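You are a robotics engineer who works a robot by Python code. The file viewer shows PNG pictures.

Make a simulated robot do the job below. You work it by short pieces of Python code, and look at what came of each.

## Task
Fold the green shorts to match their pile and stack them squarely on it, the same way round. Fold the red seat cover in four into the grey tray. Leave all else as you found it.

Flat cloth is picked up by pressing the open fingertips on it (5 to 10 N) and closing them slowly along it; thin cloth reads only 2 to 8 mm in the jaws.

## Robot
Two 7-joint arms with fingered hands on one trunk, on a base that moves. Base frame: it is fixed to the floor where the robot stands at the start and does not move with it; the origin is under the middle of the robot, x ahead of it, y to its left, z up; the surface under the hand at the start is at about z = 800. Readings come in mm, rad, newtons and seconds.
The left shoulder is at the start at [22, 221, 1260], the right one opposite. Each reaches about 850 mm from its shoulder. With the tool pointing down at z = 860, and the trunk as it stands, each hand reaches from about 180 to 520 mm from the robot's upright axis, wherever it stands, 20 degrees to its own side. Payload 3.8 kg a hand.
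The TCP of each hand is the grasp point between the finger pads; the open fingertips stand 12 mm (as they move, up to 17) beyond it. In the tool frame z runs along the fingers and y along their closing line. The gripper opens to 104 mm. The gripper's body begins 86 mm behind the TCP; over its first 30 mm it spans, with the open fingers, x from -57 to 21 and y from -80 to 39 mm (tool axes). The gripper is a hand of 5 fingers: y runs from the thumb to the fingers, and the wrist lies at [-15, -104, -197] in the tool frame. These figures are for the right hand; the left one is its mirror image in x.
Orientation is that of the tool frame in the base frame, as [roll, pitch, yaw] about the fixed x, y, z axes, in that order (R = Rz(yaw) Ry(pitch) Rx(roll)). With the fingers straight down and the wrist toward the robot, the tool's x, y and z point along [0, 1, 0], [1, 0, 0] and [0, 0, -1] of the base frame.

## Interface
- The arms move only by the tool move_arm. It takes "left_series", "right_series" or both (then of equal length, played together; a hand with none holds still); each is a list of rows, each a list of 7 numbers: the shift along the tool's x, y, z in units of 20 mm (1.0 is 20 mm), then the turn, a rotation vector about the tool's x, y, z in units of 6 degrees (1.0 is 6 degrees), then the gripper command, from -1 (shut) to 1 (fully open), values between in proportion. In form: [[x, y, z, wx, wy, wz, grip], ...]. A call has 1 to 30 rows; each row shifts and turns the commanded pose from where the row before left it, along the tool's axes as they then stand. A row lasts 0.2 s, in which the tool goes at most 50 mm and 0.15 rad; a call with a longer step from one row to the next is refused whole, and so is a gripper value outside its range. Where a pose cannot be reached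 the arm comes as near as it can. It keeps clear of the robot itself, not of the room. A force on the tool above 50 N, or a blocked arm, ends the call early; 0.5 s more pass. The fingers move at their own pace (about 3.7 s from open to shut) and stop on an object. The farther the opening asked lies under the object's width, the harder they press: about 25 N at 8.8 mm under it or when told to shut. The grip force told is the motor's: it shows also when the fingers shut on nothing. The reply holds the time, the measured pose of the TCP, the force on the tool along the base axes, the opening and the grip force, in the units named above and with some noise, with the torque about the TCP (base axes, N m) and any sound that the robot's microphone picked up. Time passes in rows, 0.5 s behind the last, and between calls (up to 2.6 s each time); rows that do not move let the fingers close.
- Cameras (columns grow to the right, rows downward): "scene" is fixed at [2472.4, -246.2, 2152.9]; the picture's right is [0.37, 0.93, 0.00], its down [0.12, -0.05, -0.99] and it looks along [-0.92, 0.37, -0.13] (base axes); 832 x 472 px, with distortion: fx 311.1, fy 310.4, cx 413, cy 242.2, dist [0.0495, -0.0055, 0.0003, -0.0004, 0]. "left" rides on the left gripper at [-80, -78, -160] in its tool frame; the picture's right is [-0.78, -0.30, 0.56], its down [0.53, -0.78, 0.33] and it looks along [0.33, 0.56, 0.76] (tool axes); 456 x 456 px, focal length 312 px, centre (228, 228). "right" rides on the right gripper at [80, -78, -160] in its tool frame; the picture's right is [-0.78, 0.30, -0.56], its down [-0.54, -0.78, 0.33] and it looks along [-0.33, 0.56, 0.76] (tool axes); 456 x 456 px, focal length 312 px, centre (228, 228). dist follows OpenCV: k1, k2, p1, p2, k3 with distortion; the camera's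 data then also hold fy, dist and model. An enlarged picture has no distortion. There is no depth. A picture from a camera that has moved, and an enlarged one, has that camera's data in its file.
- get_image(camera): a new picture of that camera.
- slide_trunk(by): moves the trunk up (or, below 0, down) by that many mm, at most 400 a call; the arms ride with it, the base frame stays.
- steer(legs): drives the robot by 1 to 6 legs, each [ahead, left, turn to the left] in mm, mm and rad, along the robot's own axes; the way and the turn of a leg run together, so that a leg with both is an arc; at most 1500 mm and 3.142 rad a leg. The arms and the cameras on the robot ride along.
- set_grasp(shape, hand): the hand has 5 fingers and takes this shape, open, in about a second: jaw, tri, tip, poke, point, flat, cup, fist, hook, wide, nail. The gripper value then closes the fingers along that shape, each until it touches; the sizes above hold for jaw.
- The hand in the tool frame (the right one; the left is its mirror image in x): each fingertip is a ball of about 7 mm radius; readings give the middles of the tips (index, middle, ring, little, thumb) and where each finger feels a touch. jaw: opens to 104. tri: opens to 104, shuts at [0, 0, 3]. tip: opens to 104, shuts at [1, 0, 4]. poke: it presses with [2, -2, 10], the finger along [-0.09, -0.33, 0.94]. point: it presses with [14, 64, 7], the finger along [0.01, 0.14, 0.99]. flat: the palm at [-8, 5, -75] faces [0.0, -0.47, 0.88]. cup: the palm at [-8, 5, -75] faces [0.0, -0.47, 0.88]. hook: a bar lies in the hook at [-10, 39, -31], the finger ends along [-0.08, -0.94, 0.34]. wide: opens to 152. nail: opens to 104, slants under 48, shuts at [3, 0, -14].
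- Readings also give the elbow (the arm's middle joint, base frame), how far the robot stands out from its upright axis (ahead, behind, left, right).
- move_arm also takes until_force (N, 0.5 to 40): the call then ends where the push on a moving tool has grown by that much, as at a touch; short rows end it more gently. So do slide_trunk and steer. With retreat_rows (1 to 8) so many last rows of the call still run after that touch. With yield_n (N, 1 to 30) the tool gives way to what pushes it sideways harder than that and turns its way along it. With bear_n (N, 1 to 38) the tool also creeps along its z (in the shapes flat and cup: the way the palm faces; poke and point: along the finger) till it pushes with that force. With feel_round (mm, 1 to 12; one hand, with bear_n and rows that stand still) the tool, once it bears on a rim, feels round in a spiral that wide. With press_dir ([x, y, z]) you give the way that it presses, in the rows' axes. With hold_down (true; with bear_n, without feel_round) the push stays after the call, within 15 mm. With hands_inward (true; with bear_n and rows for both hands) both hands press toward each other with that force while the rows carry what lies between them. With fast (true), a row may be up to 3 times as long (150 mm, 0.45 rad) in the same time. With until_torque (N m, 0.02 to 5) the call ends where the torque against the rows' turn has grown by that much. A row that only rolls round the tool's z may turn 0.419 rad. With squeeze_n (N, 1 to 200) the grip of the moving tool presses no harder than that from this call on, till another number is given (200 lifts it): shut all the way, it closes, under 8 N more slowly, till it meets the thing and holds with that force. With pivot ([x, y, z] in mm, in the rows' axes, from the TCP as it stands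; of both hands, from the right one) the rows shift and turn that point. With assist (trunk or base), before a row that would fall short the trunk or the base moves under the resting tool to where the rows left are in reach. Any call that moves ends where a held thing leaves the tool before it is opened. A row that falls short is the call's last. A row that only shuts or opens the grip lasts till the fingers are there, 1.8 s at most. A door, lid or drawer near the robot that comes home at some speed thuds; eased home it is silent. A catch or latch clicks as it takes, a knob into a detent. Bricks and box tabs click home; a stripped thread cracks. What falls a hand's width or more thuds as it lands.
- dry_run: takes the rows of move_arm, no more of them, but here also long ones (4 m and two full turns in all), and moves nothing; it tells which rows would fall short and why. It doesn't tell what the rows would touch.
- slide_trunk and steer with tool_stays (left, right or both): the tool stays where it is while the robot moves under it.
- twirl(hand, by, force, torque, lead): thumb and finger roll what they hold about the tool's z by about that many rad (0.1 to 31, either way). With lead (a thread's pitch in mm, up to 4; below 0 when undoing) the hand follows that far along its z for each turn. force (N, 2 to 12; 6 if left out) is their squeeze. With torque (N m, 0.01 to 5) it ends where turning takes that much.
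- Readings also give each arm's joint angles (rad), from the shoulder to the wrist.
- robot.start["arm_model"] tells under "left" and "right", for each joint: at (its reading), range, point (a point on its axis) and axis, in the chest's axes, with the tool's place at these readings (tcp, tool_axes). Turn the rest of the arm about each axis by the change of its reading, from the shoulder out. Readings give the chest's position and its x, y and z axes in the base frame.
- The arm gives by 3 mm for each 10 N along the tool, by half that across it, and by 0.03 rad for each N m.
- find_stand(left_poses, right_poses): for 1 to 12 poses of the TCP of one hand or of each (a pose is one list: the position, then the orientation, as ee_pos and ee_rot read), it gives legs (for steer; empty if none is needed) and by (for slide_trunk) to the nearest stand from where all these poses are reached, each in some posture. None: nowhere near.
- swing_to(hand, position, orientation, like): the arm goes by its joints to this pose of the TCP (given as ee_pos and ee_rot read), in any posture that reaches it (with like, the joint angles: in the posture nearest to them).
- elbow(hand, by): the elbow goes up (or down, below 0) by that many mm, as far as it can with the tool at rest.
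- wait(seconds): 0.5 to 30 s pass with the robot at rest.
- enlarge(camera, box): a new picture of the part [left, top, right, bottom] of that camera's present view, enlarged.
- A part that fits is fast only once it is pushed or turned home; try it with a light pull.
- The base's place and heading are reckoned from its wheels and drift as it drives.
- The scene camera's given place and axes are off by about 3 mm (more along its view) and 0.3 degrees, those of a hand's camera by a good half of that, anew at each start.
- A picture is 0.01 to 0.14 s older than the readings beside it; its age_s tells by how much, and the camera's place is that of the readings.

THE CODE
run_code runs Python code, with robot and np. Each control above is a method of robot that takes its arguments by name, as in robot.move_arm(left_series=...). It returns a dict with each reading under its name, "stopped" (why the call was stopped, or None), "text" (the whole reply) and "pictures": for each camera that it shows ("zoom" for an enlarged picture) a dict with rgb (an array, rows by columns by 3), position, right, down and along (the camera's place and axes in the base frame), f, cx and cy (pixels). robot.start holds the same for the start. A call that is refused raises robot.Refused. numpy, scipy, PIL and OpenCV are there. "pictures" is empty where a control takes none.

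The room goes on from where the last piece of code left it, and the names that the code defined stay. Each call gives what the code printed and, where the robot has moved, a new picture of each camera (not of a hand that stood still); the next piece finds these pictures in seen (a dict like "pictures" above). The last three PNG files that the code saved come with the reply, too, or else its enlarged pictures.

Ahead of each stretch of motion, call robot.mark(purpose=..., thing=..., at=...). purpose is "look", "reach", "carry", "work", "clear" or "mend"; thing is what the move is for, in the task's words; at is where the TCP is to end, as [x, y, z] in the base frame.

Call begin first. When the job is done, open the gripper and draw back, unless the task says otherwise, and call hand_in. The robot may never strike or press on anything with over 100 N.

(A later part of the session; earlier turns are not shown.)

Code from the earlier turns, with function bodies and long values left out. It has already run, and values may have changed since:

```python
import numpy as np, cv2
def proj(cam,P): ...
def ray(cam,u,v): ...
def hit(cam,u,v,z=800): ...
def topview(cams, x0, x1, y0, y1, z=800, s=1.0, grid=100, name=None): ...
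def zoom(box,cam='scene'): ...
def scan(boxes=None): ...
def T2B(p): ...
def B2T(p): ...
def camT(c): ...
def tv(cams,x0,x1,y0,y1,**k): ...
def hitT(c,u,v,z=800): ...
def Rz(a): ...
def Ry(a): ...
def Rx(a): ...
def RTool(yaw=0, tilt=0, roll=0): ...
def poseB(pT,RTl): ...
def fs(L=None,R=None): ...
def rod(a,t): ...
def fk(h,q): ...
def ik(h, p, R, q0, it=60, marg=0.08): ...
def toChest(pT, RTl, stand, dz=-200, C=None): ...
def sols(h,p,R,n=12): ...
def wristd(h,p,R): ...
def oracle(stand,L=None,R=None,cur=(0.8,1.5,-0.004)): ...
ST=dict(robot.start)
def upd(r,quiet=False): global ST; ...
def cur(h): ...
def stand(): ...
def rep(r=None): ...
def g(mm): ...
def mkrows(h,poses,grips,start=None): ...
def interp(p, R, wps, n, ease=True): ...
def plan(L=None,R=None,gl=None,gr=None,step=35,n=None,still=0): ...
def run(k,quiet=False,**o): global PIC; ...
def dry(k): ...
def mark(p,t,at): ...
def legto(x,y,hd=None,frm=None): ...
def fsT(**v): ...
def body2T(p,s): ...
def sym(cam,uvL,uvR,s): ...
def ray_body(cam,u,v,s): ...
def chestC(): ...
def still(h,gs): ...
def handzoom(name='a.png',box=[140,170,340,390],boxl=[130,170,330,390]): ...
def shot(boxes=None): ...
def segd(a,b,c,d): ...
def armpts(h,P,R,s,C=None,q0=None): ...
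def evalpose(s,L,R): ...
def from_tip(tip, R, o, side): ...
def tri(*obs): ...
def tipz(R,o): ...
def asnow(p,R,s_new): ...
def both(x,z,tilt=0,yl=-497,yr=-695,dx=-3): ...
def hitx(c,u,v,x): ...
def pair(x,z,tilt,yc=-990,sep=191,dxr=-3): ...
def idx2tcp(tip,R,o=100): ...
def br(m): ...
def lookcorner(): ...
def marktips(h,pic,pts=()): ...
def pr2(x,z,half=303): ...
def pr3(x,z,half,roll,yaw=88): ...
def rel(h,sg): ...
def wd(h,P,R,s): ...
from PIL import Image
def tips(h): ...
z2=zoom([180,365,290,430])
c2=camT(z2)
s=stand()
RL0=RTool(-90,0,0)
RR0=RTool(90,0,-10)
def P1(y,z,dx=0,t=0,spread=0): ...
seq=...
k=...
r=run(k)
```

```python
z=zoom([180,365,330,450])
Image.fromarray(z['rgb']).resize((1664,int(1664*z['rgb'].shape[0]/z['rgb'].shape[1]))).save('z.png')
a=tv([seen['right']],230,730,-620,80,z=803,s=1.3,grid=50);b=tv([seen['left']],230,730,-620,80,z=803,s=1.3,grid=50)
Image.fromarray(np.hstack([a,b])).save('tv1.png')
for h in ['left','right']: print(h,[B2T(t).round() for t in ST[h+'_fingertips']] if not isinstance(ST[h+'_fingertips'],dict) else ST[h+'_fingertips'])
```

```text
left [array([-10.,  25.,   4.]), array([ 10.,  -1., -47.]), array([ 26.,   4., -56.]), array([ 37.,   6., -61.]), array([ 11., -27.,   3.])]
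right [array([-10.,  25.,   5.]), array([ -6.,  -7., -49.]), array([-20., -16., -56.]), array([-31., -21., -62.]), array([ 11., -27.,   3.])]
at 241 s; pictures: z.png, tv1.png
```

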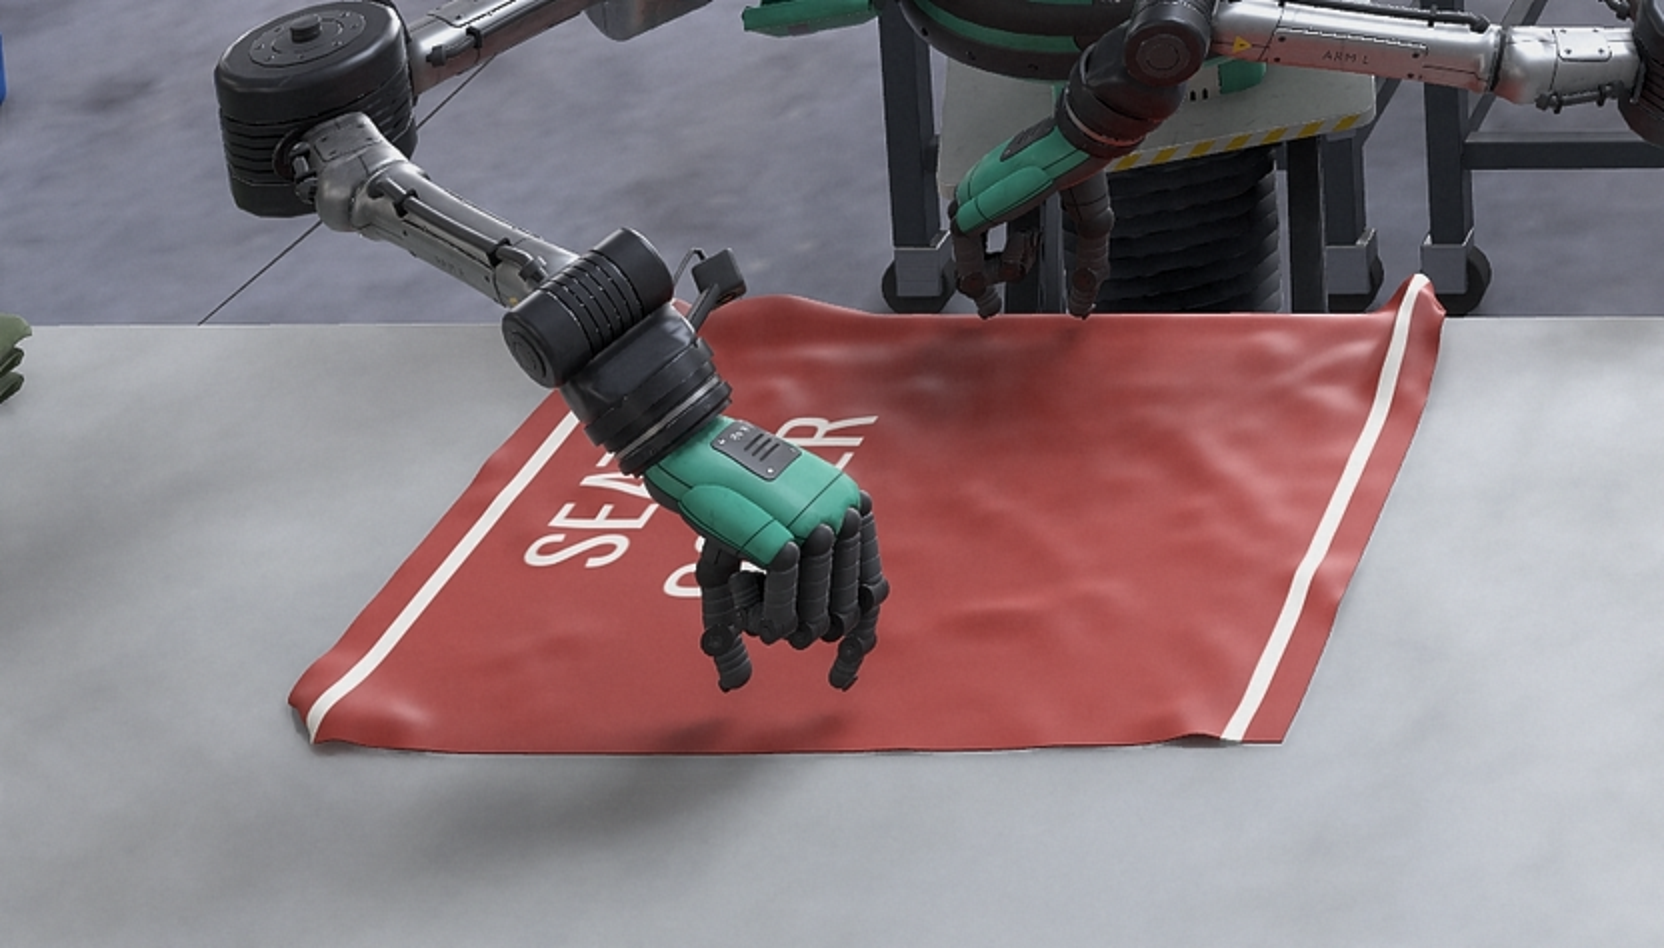

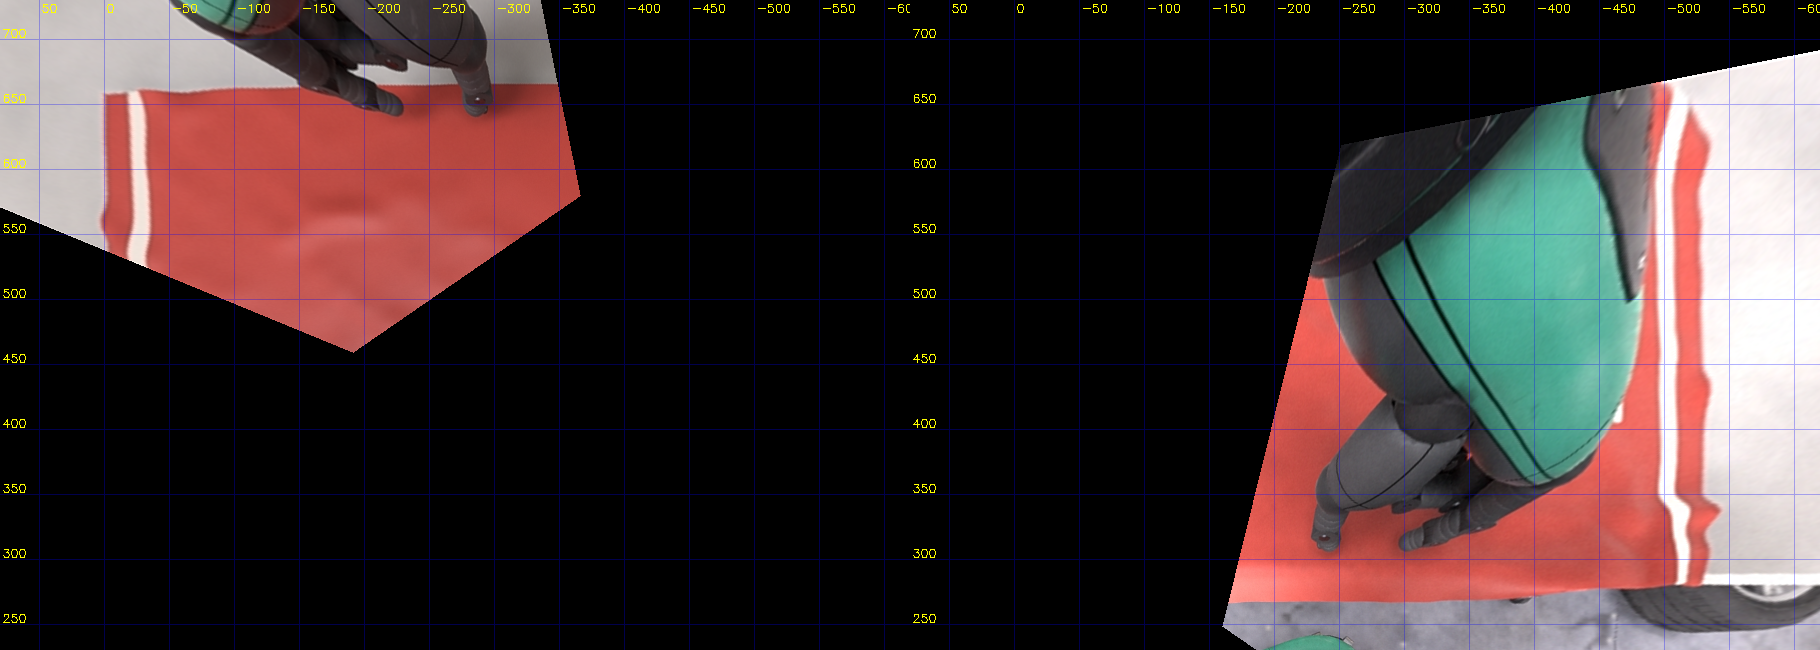

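```python
mark('work','red seat cover',[638,-263,811])
gs=[g(42)]*6
r=run(dict(left_series=still('left',gs),right_series=still('right',gs)),bear_n=6)
print(r['text'][:1500])
```

```text
left [ 307.1 -267.3  811.4] z [ 0.  0. -1.] y [-0. -1. -0.] F [ 0.2 -0.3  1.9] open 42.6 gf 0.1 q [ 1.42  0.54 -1.33  2.28  1.45 -1.19 -0.26]
right [ 641.5 -263.1  810.2] z [ 0.17 -0.   -0.99] y [0.01 1.   0.  ] F [-0.7  0.1  2.5] open 41.2 gf 0.0 q [ 1.73  1.   -1.52  1.68  1.75 -0.91 -0.69]
stand [  19.5 -297.    19.5] chest [  66. -281. 1052.] t 242.5
  | right_touch: [[3.0, 30.9, 12.7], -, -, -, [3.2, -32.9, 12.0]] / left joints allow a turn about the tool's z of: [3.142, -0.698] / right joints allow a turn about the tool's z of: [3.316, -2.443] / stops so far: 1
clock: 242.5
left_ee_pos: [184.8, -362.8, 811.4]
left_ee_rot: [-3.138, -0.002, -0.384]
left_force: [0.1, -0.4, 1.9]
left_mean force: [-0.44, -0.38, 0.3]
left_torque: [0.03, -0.04, 0.01]
left_opening: 42.6
left_gripper_force: 0.1
left_shape: tip
left_fingertips: [[-0.1, 27.4, 3.9], [8.9, -4.9, -46.8], [25.8, -6.6, -56.2], [36.4, -7.8, -61.2], [-0.2, -28.7, 2.6]]
left_joint angles: [1.415, 0.539, -1.328, 2.285, 1.454, -1.192, -0.258]
left_elbow: [253.0, 49.1, 937.8]
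right_ee_pos: [496.5, -484.0, 810.2]
right_ee_rot: [3.141, 0.173, 2.752]
right_force: [-0.6, 0.3, 2.5]
right_mean force: [-0.25, 0.39, 0.0]
right_torque: [-0.08, 0.01, -0.01]
right_opening: 41.2
right_gripper_force: 0.0
right_shape: tip
right_fingertips: [[0.2, 27.3, 4.8], [-8.4, -4.3, -48.8], [-24.3, -7.2, -56.0], [-36.2, -8.0, -62.3], [-0.4, -29.3, 3.2]]
right_touch: [[3.0, 30.9, 12.7], -, -, -, [3.2, -32.9, 12.0]]
right_joint angles: [1.728, 0.997, -1.52, 1.676, 1.752, -0.906, -0.693]
right_elbow: [157.8, -743.9, 1021.9]
left joints allow a turn about the tool's z of: [3.142, -0.698]
right joints allow a turn about the tool's z of: [3.316, -2.443]
trunk travel left (down, up): [-132.0, 324.0]
robot x, y, heading: [-93.0, -282.7, -0.044]
stands out: [650.0, 330.0, 410.0, 520.0]
chest position: [-44.2, -285.3, 1051.9]
chest axes: [[0.9621, -0.0404, -0.2698], [0.0419, 0.9991, 0.0], [0.2696, -0.0113, 0.9629]]
stops so far: 1
at 243 s; pictures: scene, right, left
```

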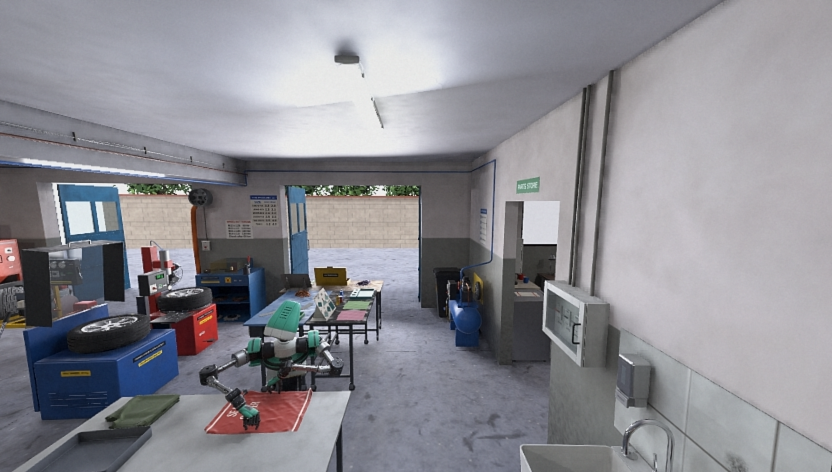

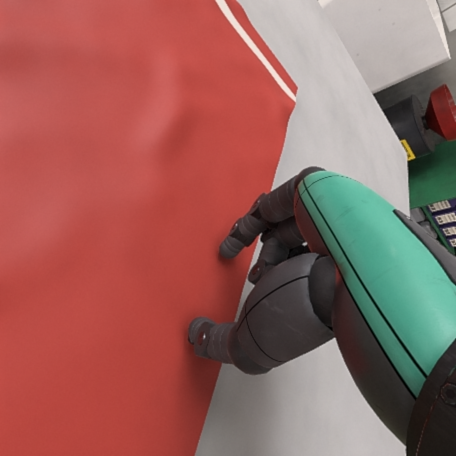

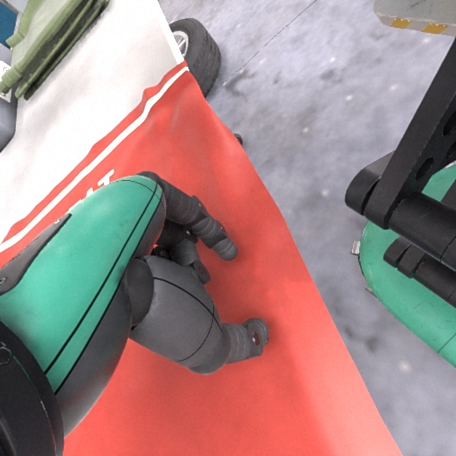

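```python
gs=[g(42)]*5+[g(x) for x in (37,32,27,22,17,12,7,2)]+[-1,-1,-1]
r=run(dict(left_series=still('left',gs),right_series=still('right',gs)),bear_n=7)
```

```text
left [ 306.8 -267.9  809.7] z [ 0.  0. -1.] y [-0. -1. -0.] F [-0.8  0.6  7.5] open 7.8 gf 25.1 q [ 1.41  0.54 -1.33  2.28  1.45 -1.19 -0.26]
right [ 641.4 -262.6  808.6] z [ 0.17  0.   -0.98] y [0.01 1.   0.  ] F [-0.2 -0.4  7.2] open 8.1 gf 24.7 q [ 1.72  1.   -1.51  1.67  1.75 -0.9  -0.7 ]
stand [  19.5 -297.    19.5] chest [  65. -281. 1052.] t 248.7
  | right_touch: [[4.6, 7.0, 10.2], -, -, -, -] / left joints allow a turn about the tool's z of: [3.142, -0.698] / right joints allow a turn about the tool's z of: [3.316, -2.443] / stops so far: 1
at 249 s; pictures: scene, right, left
```

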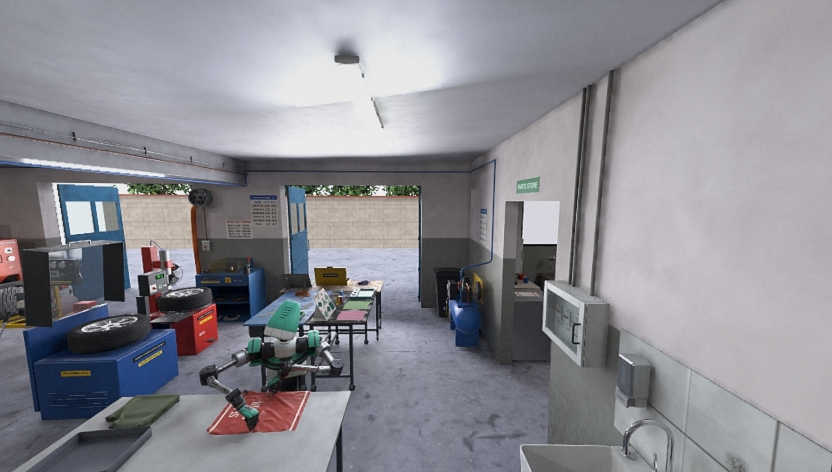

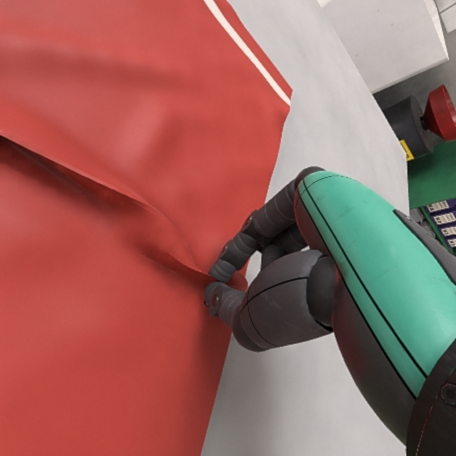

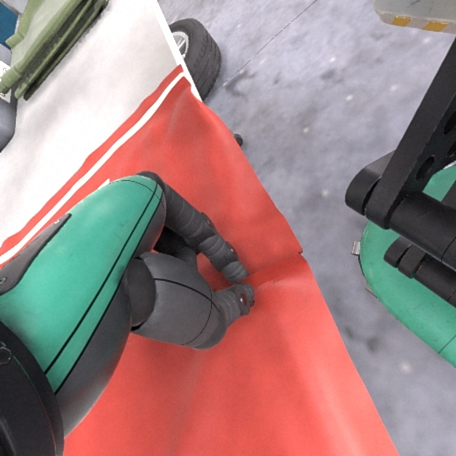

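```python
def P1(y,z,dx=0,t=0,spread=0):
    return ([307+dx,y-2.5,z],RTool(-90,t,0)),([641.5+dx+spread,y+2.5,z],RTool(90,-t,-10))
seq=[P1(-266,840,2),P1(-310,950,18),P1(-410,1105,35)]
mark('work','red seat cover',seq[-1][1][0])
k=plan(L=[a for a,b in seq],R=[b for a,b in seq],n=20,still=2)
dry(k)
r=run(k)
```

```text
dry: every row is in reach
left fingertips at the last pose, as now bent (base frame): [[159.0, -516.0, 1100.0], [172.0, -512.0, 1160.0], [189.0, -516.0, 1168.0], [201.0, -519.0, 1171.0], [166.0, -505.0, 1101.0]]
right fingertips at the last pose, as now bent (base frame): [[478.0, -625.0, 1099.0], [474.0, -633.0, 1160.0], [488.0, -639.0, 1170.0], [498.0, -645.0, 1177.0], [476.0, -637.0, 1101.0]]
left [ 342.9 -413.  1101.2] z [ 0. -0. -1.] y [-0. -1.  0.] F [-0.1 -0.4 -0.3] open 3.9 gf 25.0 q [ 2.24 -0.07 -1.13  1.54  2.06 -1.32 -0.13]
right [ 678.7 -407.1 1101. ] z [ 0.17 -0.   -0.99] y [ 0.  1. -0.] F [-0.4  0.3 -0.6] open 5.9 gf 11.0 q [ 2.19  0.97 -1.28  1.18  1.99 -1.66 -0.9 ]
stand [  19.5 -297.    19.5] chest [  67. -281. 1051.] t 254.0
  | left joints allow a turn about the tool's z of: [1.047, -1.745] / right joints allow a turn about the tool's z of: [3.316, -0.524] / stops so far: 1
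at 254 s; pictures: scene, right, left
```

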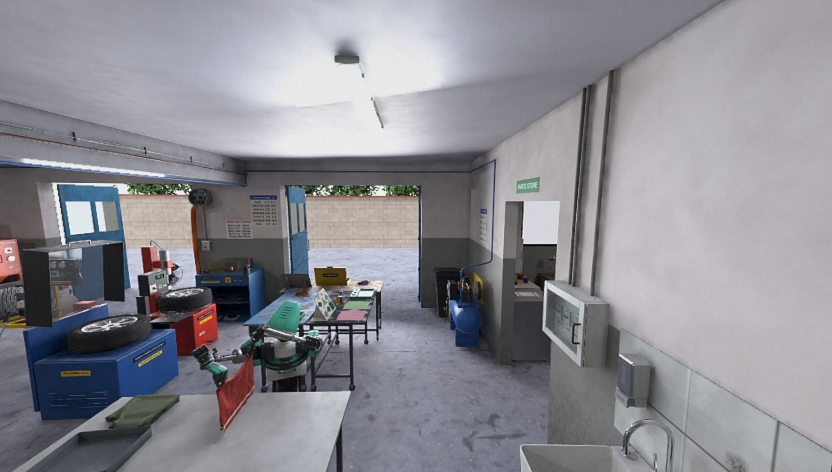

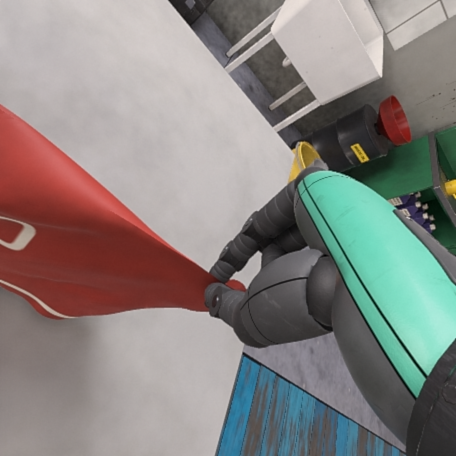

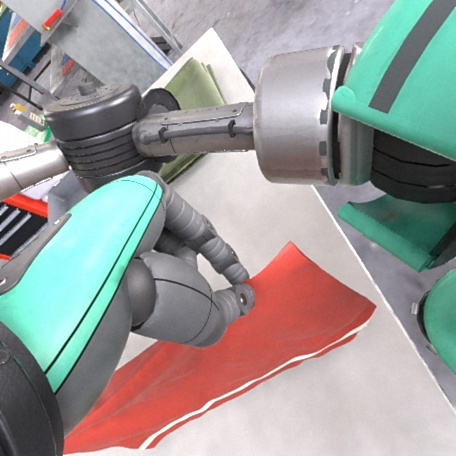

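```python
z=zoom([185,340,285,440])
Image.fromarray(z['rgb']).resize((1100,int(1100*z['rgb'].shape[0]/z['rgb'].shape[1]))).save('z.png')
a=robot.enlarge(camera='left',box=[130,200,400,456])['pictures']['zoom'];b=robot.enlarge(camera='right',box=[0,100,270,356])['pictures']['zoom']
Image.fromarray(np.hstack([a['rgb'],b['rgb']])).resize((1600,int(1600*a['rgb'].shape[0]/a['rgb'].shape[1]/2))).save('h.png')
```

```text
at 258 s; pictures: z.png, h.png
```

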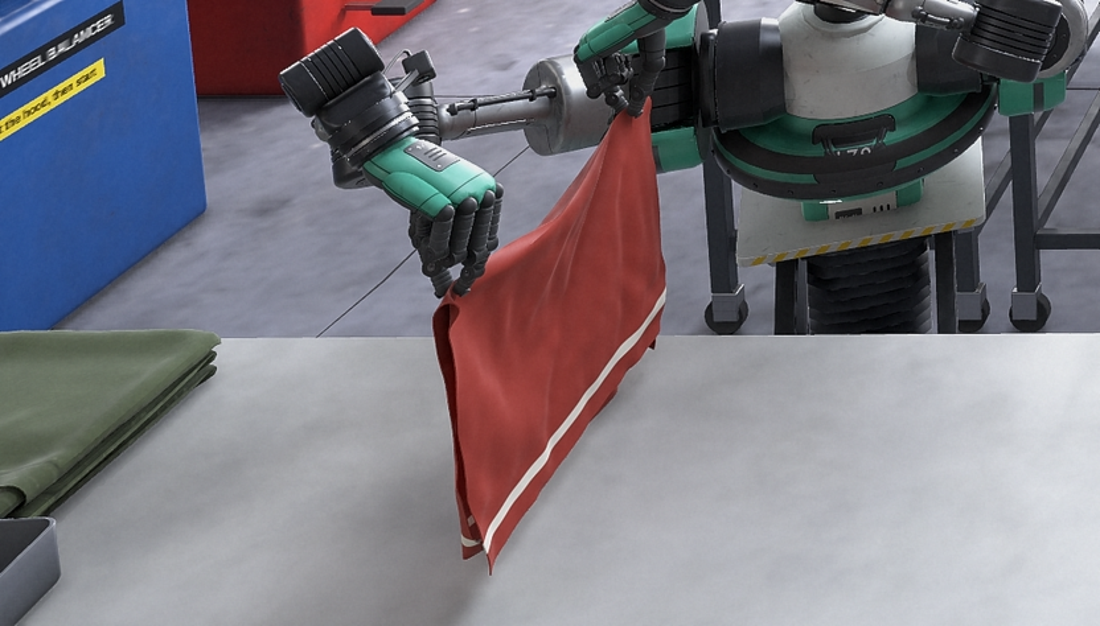

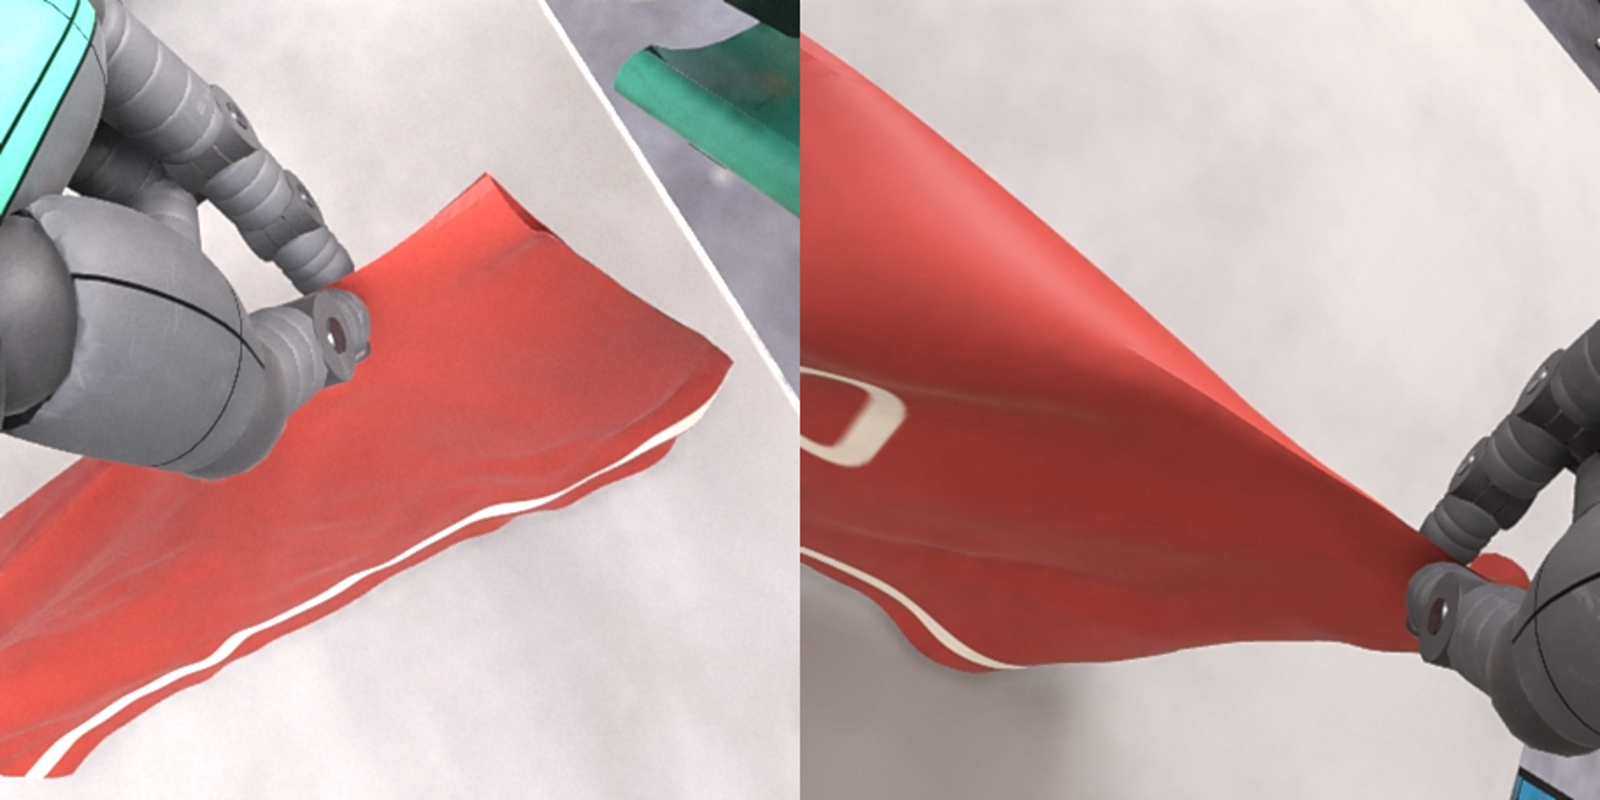

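```python
c=camT(z); sc=z['rgb'].shape[1]/1100
def hity(c,u,v,y):
    d=ray(c,u,v); t=(y-c['position'][1])/d[1]; return c['position']+t*d
for (u,v) in [(490,573),(464,558),(655,348),(612,402),(560,470),(540,495),(520,525),(445,300),(630,112),(540,225)]:
    print((u,v),hity(c,u*sc,v*sc,-410).round(), )
ca=camT(a); sa=a['rgb'].shape[1]/800
for (u,v) in [(487,173),(732,362),(670,455),(570,505),(400,580),(240,660),(70,775)]:
    print((u,v),hity(ca,u*sa,v*sa,-412).round(), )
```

```text
(490, 573) [ 661. -410.  795.]
(464, 558) [ 696. -410.  838.]
(655, 348) [ 344. -410.  818.]
(612, 402) [ 436. -410.  816.]
(560, 470) [ 537. -410.  811.]
(540, 495) [ 573. -410.  811.]
(520, 525) [ 609. -410.  805.]
(445, 300) [ 692. -410. 1093.]
(630, 112) [ 361. -410. 1102.]
(540, 225) [ 539. -410. 1076.]
(487, 173) [ 297. -412. 1109.]
(732, 362) [ 300. -412.  867.]
(670, 455) [ 365. -412.  724.]
(570, 505) [ 430. -412.  709.]
(400, 580) [ 543. -412.  716.]
(240, 660) [ 692. -412.  686.]
(70, 775) [1115. -412.  445.]
at 258 s; pictures: none, as the robot has not moved
```

```python
s=stand()
seq=[P1(-385,1080,35,2),P1(-335,1047,35,6),P1(-268,982,35,13),P1(-190,895,35,21),P1(-140,842,35,25),P1(-122,822,35,25)]
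evalpose(s,*seq[-1]); print(wd('left',*seq[-1][0],s),wd('right',*seq[-1][1],s))
k=plan(L=[a for a,b in seq],R=[b for a,b in seq],n=24,still=1)
t=dry(k)
if 'every row' in t:
    mark('work','red seat cover',seq[-1][1][0])
    r=run(k)
```

```text
[  20. -297.   19.] err 0.0 0.0 gap 258 qL [ 1.22  1.1  -1.15  2.11  2.25 -1.05 -1.23] qR [ 1.88  0.16 -1.63  0.83  1.62 -1.3  -0.65] elb [ 72. 219. 959.] [ 458. -393. 1048.]
358 593
dry: every row is in reach
left fingertips at the last pose, as now bent (base frame): [[266.0, -247.0, 823.0], [287.0, -220.0, 875.0], [305.0, -221.0, 882.0], [317.0, -223.0, 884.0], [272.0, -236.0, 819.0]]
right fingertips at the last pose, as now bent (base frame): [[583.0, -358.0, 816.0], [588.0, -340.0, 877.0], [603.0, -344.0, 887.0], [614.0, -347.0, 893.0], [580.0, -370.0, 824.0]]
left [ 340.4 -122.9  823.2] z [-0.   -0.42 -0.91] y [ 0.   -0.91  0.42] F [-0.4 -0.5 -0.1] open 3.9 gf 25.1 q [ 1.2   1.1  -1.12  2.12  2.24 -1.06 -1.22]
right [ 675.3 -118.7  821.9] z [ 0.18 -0.42 -0.89] y [-0.    0.91 -0.42] F [-0.3 -1.2 -0.3] open 5.9 gf 11.0 q [ 1.87  0.16 -1.61  0.84  1.6  -1.3  -0.64]
stand [  19.5 -297.    19.5] chest [  66. -281. 1051.] t 266.0
  | left joints allow a turn about the tool's z of: [2.443, -1.047] / right joints allow a turn about the tool's z of: [2.269, -0.175] / stops so far: 1
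at 266 s; pictures: scene, right, left
```

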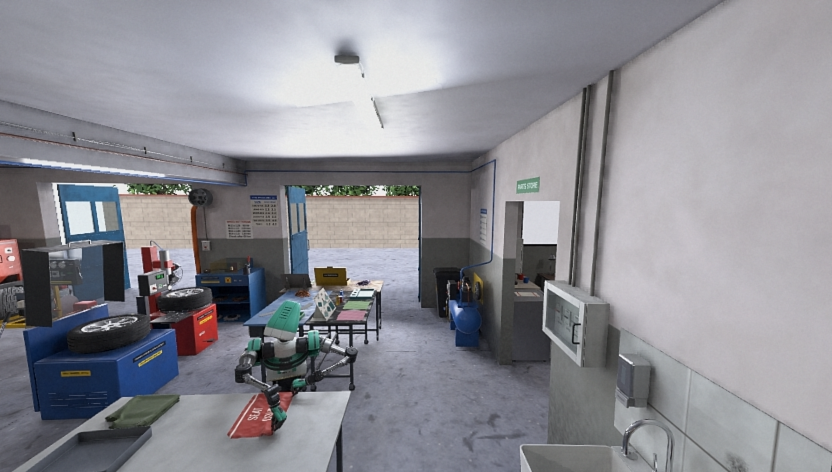

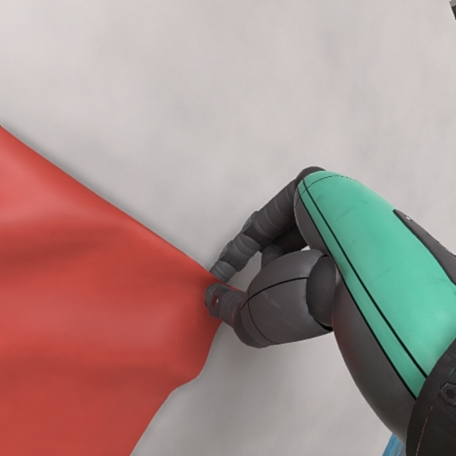

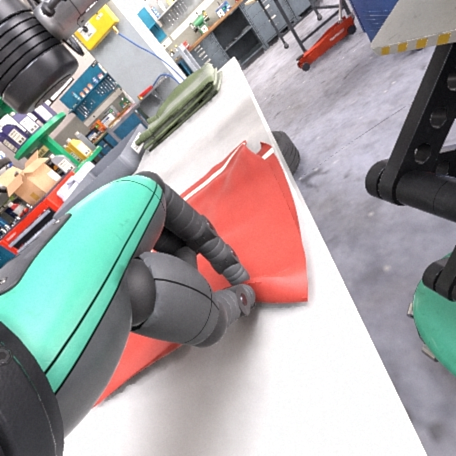

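```python
z=zoom([215,380,315,450])
Image.fromarray(z['rgb']).resize((1400,int(1400*z['rgb'].shape[0]/z['rgb'].shape[1]))).save('z.png')
a=robot.enlarge(camera='left',box=[170,120,330,320])['pictures']['zoom']
Image.fromarray(a['rgb']).save('h.png')
tv([z],250,770,-470,-50,z=806,name='tv1.png',s=2,grid=50);
```

```text
at 266 s; pictures: z.png, h.png, tv1.png
```

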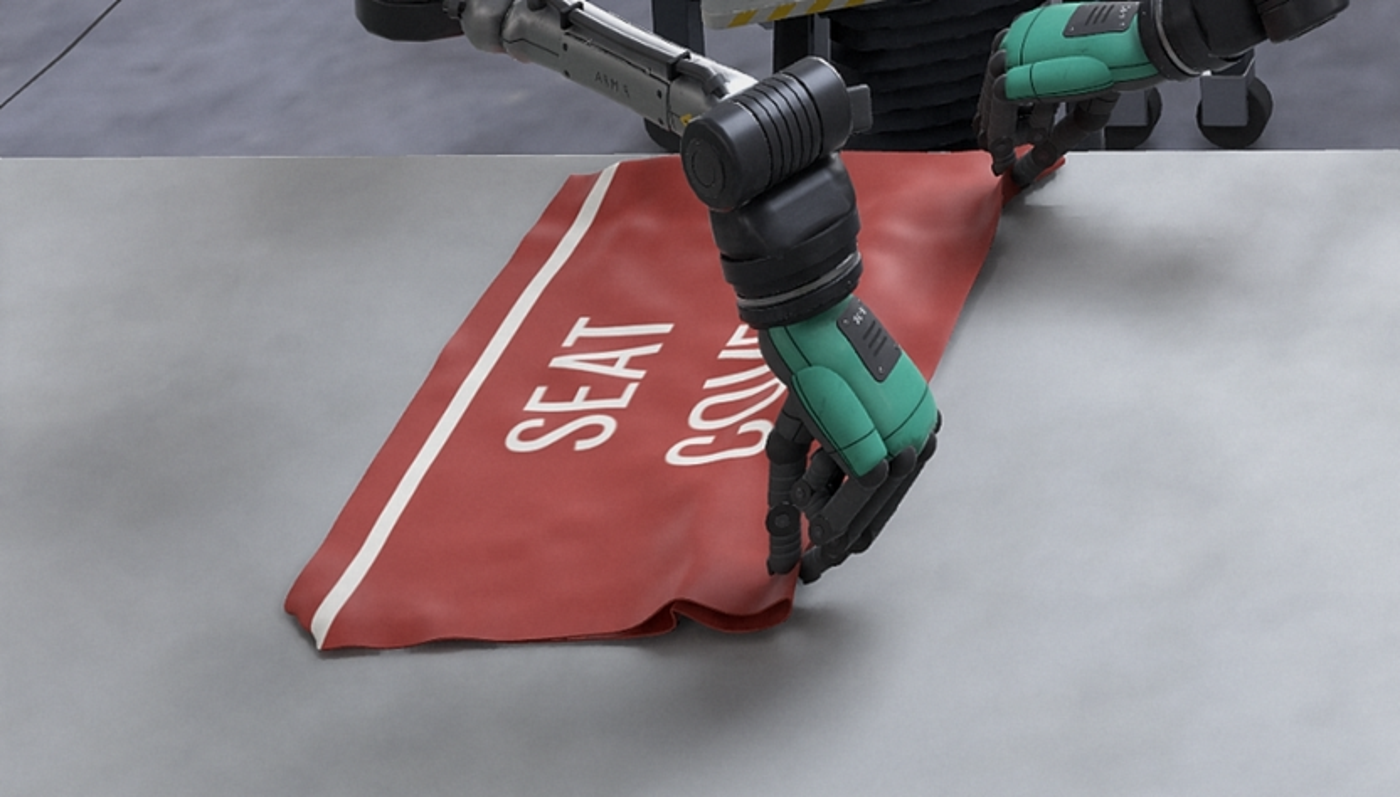

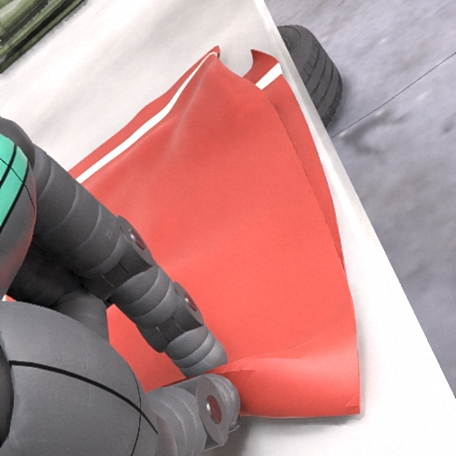

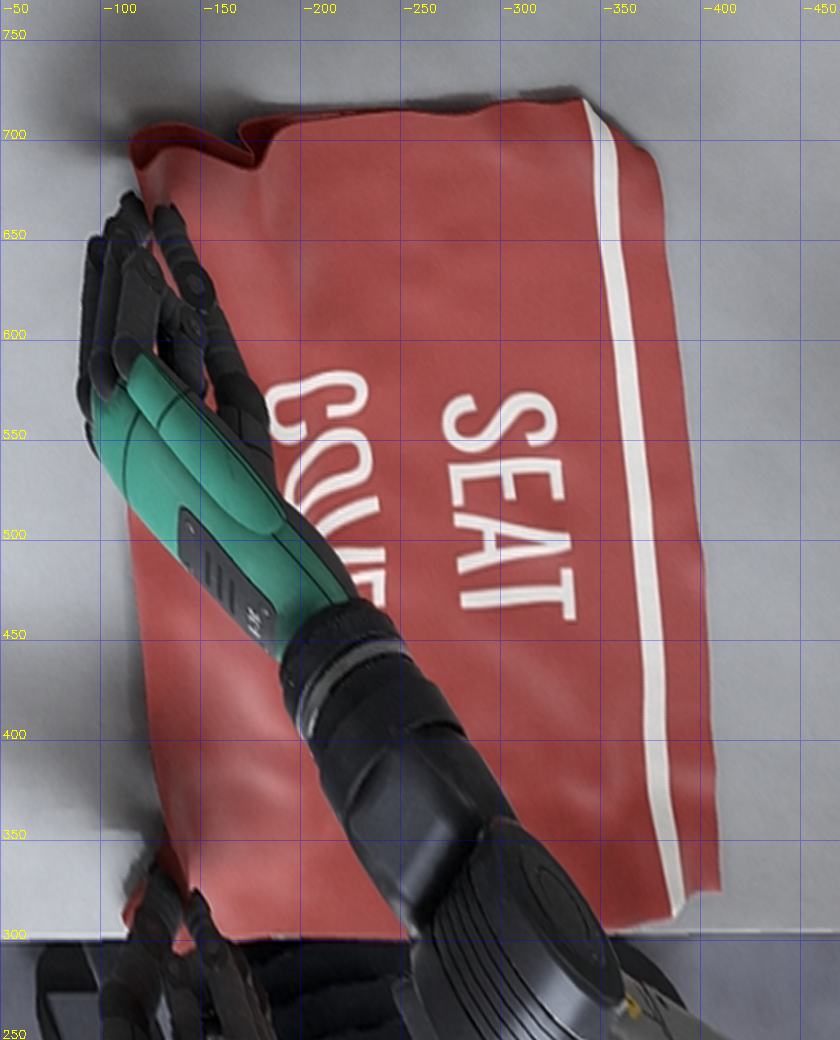

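```python
mark('clear','red seat cover',[655,-110,885])
Lp=[([341,-121,821],RTool(-90,24,0)),([341,-119,819],RTool(-90,22,0)),([341,-118,818],RTool(-90,20,0))]
Rp=[([676,-114,820],RTool(90,-22,-10)),([676,-108,818],RTool(90,-19,-10)),([676,-104,817],RTool(90,-16,-10))]
gs=[-1]*3
for i,o in enumerate([10,16,22,28,32,34]):
    Lp.append(([341,-117+1.5*i,819+1.5*i],RTool(-90,20,0)));Rp.append(([676,-103+1.2*i,818+1.5*i],RTool(90,-16,-10)));gs.append(g(o))
for i,zz in enumerate([840,862,882,892]):
    Lp.append(([341,-108,zz],RTool(-90,20-4*(i+1),0)));Rp.append(([676-5*(i+1),-97,zz],RTool(90,-16+4*(i+1),-10)));gs.append(g(38+5*i))
k=dict(left_series=mkrows('left',Lp,gs),right_series=mkrows('right',Rp,gs))
t=dry(k)
if 'every row' in t: r=run(k)
```

```text
dry: every row is in reach
left fingertips at the last pose, as now bent (base frame): [[272.0, -233.0, 890.0], [286.0, -225.0, 950.0], [303.0, -229.0, 958.0], [315.0, -231.0, 962.0], [279.0, -221.0, 890.0]]
right fingertips at the last pose, as now bent (base frame): [[574.0, -329.0, 889.0], [569.0, -337.0, 952.0], [583.0, -345.0, 962.0], [592.0, -351.0, 968.0], [571.0, -343.0, 891.0]]
left [ 341.4 -108.3  891.8] z [-0.   -0.07 -1.  ] y [-0.   -1.    0.07] F [-0.1 -0.  -0.3] open 51.5 gf 0.0 q [ 1.52  1.   -1.09  2.19  2.03 -1.31 -0.77]
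right [656.5 -97.3 892.5] z [ 0.17 -0.   -0.99] y [-0.  1. -0.] F [-0.3  0.3 -0.3] open 51.2 gf 0.2 q [ 1.85  0.46 -1.43  1.24  1.69 -1.06 -0.54]
stand [  19.5 -297.    19.5] chest [  66. -281. 1052.] t 269.1
  | left joints allow a turn about the tool's z of: [2.618, -0.873] / right joints allow a turn about the tool's z of: [2.793, -0.698] / stops so far: 1
at 269 s; pictures: scene, right, left
```

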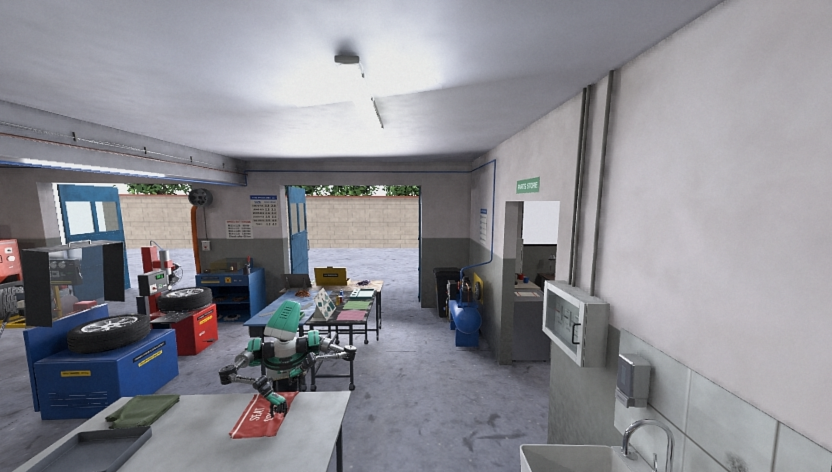

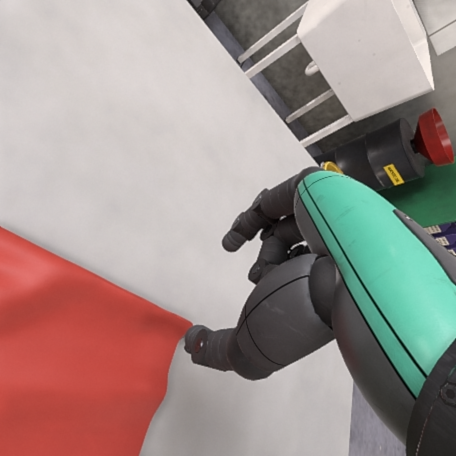

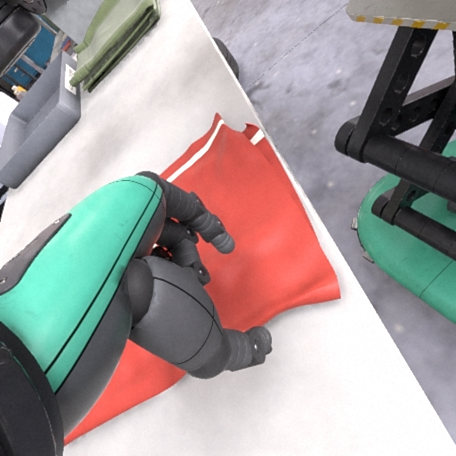

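```python
z=zoom([215,380,315,450])
Image.fromarray(z['rgb']).resize((1400,int(1400*z['rgb'].shape[0]/z['rgb'].shape[1]))).save('z.png')
a=robot.enlarge(camera='left',box=[170,90,310,230])['pictures']['zoom']
Image.fromarray(a['rgb']).resize((900,900)).save('h.png')
A=tv([z],250,770,-470,-50,z=806,s=1.6,grid=50);B=tv([seen['left'],seen['right']],250,770,-470,-50,z=804,s=1.6,grid=50)
Image.fromarray(np.hstack([A,B])).save('tv1.png')
```

```text
at 269 s; pictures: z.png, h.png, tv1.png
```

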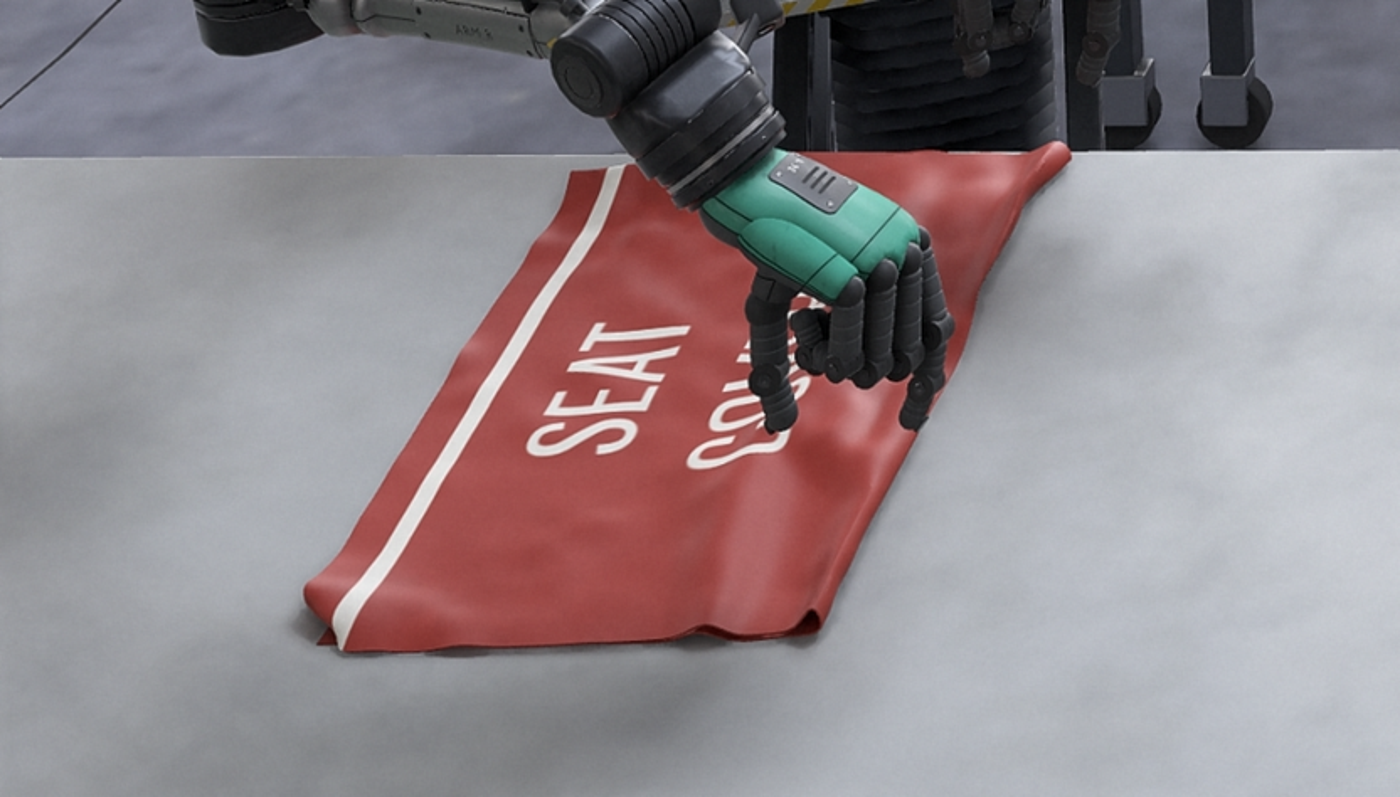

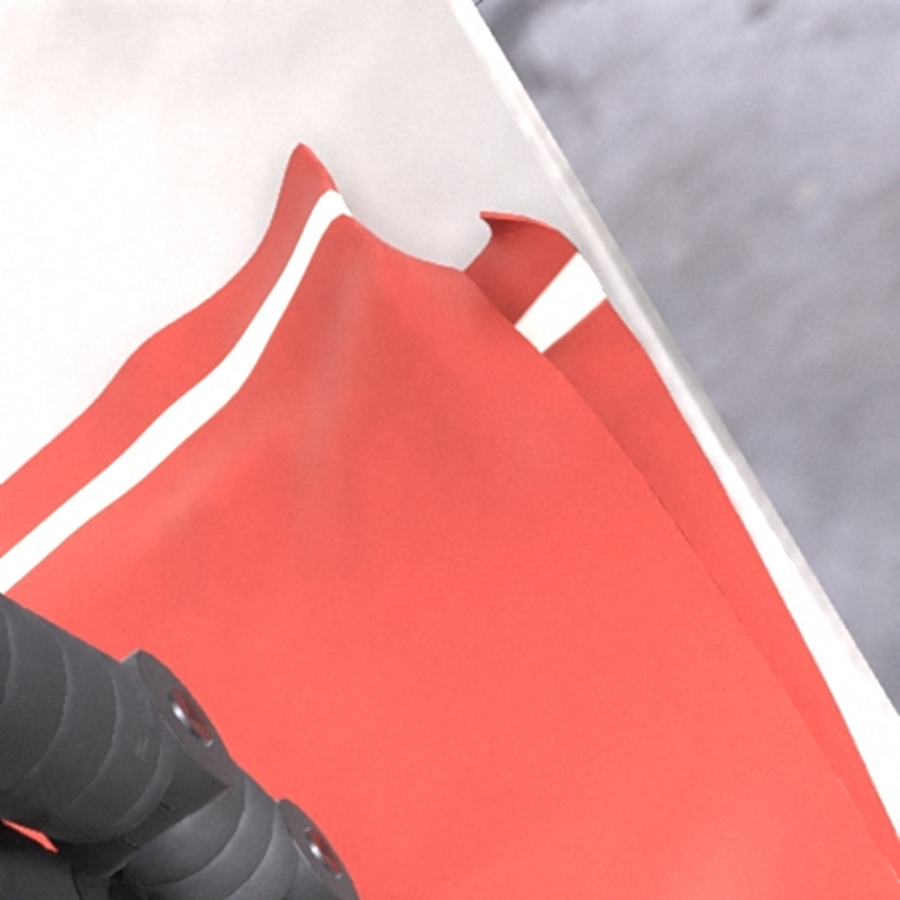

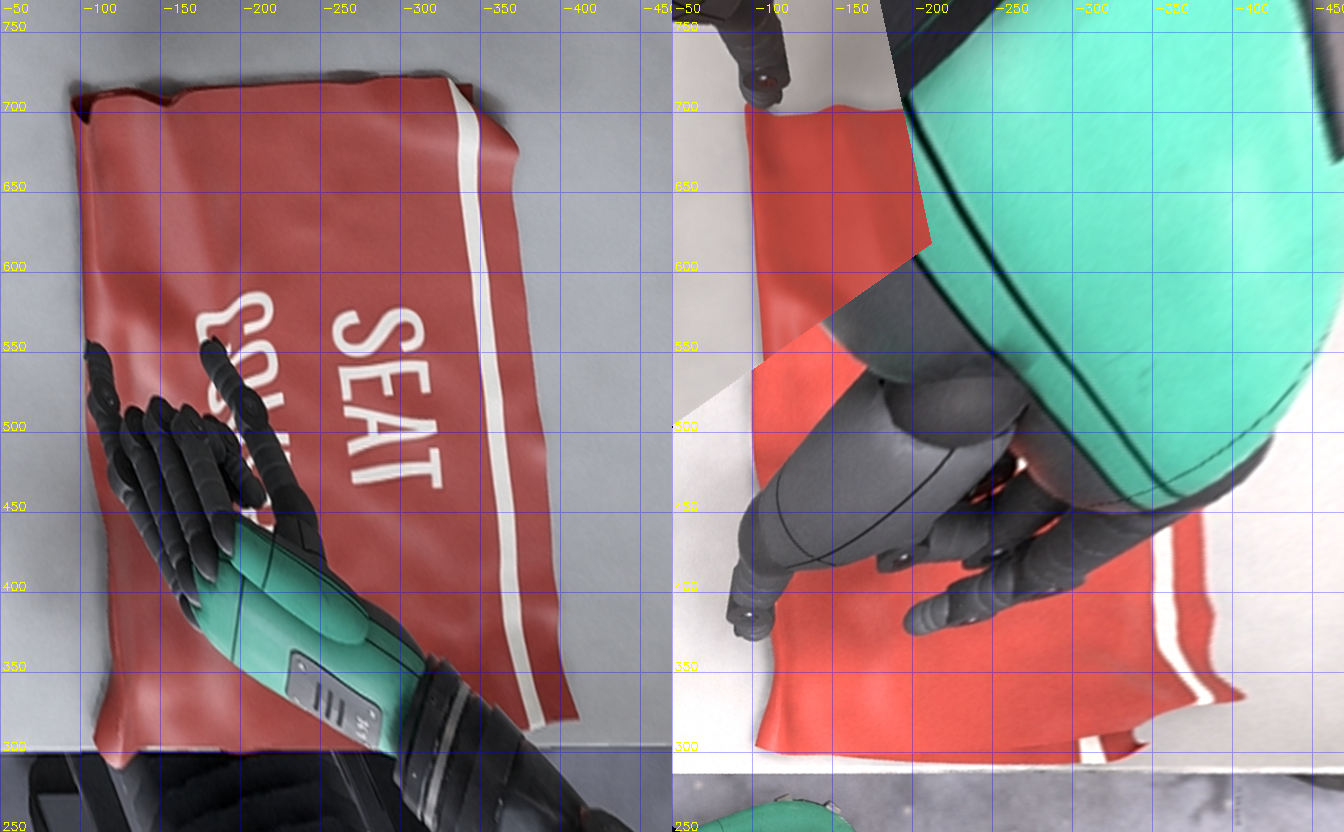

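```python
sc=z['rgb'].shape[1]/1400; sa=a['rgb'].shape[1]/900
zz=dict(z); zz['position']=np.array(z['position'])-T2B(np.array([4.5,-6,0]))
print('D',tri((zz,570*sc,171*sc),(a,302*sa,145*sa)))
print('D stripe',tri((zz,615*sc,167*sc),(a,340*sa,200*sa)))
ca=camT(a)
for n,(u,v) in dict(bstripe_end=(593,277),bstripe_in=(530,338),bcorner=(482,214),bedge=(468,270),tedge1=(470,272),tedge2=(650,490),bedge2=(730,490),tstripe=(130,465)).items():
    print(n,[hit(ca,u*sa,v*sa,h).round().tolist() for h in (801,808,815)])
c=camT(z)
for n,(u,v) in dict(bcornerFar=(317,645),tstripeFar=(342,650),tedge=(305,592),foldFar=(818,632),tedgeMid=(440,395),tstripeMid=(470,420)).items():
    print(n,[hit(c,u*sc,v*sc,h).round().tolist() for h in (801,808,815)])
z3=zoom([222,420,252,442]); Image.fromarray(z3['rgb']).resize((1200,880)).save('z.png')
```

```text
D (array([ 330.4, -398.1,  812.9]), [2.5, 2.5])
D stripe (array([ 327.6, -371.9,  814. ]), [2.3, 2.3])
bstripe_end [[294.0, -317.0, 801.0], [293.0, -308.0, 808.0], [292.0, -300.0, 815.0]]
bstripe_in [[309.0, -314.0, 801.0], [308.0, -306.0, 808.0], [307.0, -297.0, 815.0]]
bcorner [[306.0, -352.0, 801.0], [305.0, -343.0, 808.0], [304.0, -333.0, 815.0]]
bedge [[314.0, -341.0, 801.0], [312.0, -332.0, 808.0], [311.0, -323.0, 815.0]]
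tedge1 [[314.0, -340.0, 801.0], [312.0, -331.0, 808.0], [311.0, -322.0, 815.0]]
tedge2 [[303.0, -264.0, 801.0], [302.0, -257.0, 808.0], [301.0, -250.0, 815.0]]
bedge2 [[292.0, -253.0, 801.0], [291.0, -246.0, 808.0], [290.0, -239.0, 815.0]]
tstripe [[398.0, -362.0, 801.0], [394.0, -352.0, 808.0], [390.0, -343.0, 815.0]]
bcornerFar [[711.0, -349.0, 801.0], [720.0, -343.0, 808.0], [728.0, -338.0, 815.0]]
tstripeFar [[715.0, -334.0, 801.0], [723.0, -329.0, 808.0], [732.0, -323.0, 815.0]]
tedge [[674.0, -376.0, 801.0], [683.0, -370.0, 808.0], [691.0, -365.0, 815.0]]
foldFar [[702.0, -97.0, 801.0], [711.0, -93.0, 808.0], [719.0, -89.0, 815.0]]
tedgeMid [[520.0, -387.0, 801.0], [530.0, -382.0, 808.0], [540.0, -376.0, 815.0]]
tstripeMid [[541.0, -360.0, 801.0], [551.0, -354.0, 808.0], [560.0, -349.0, 815.0]]
at 269 s; pictures: z.png
```

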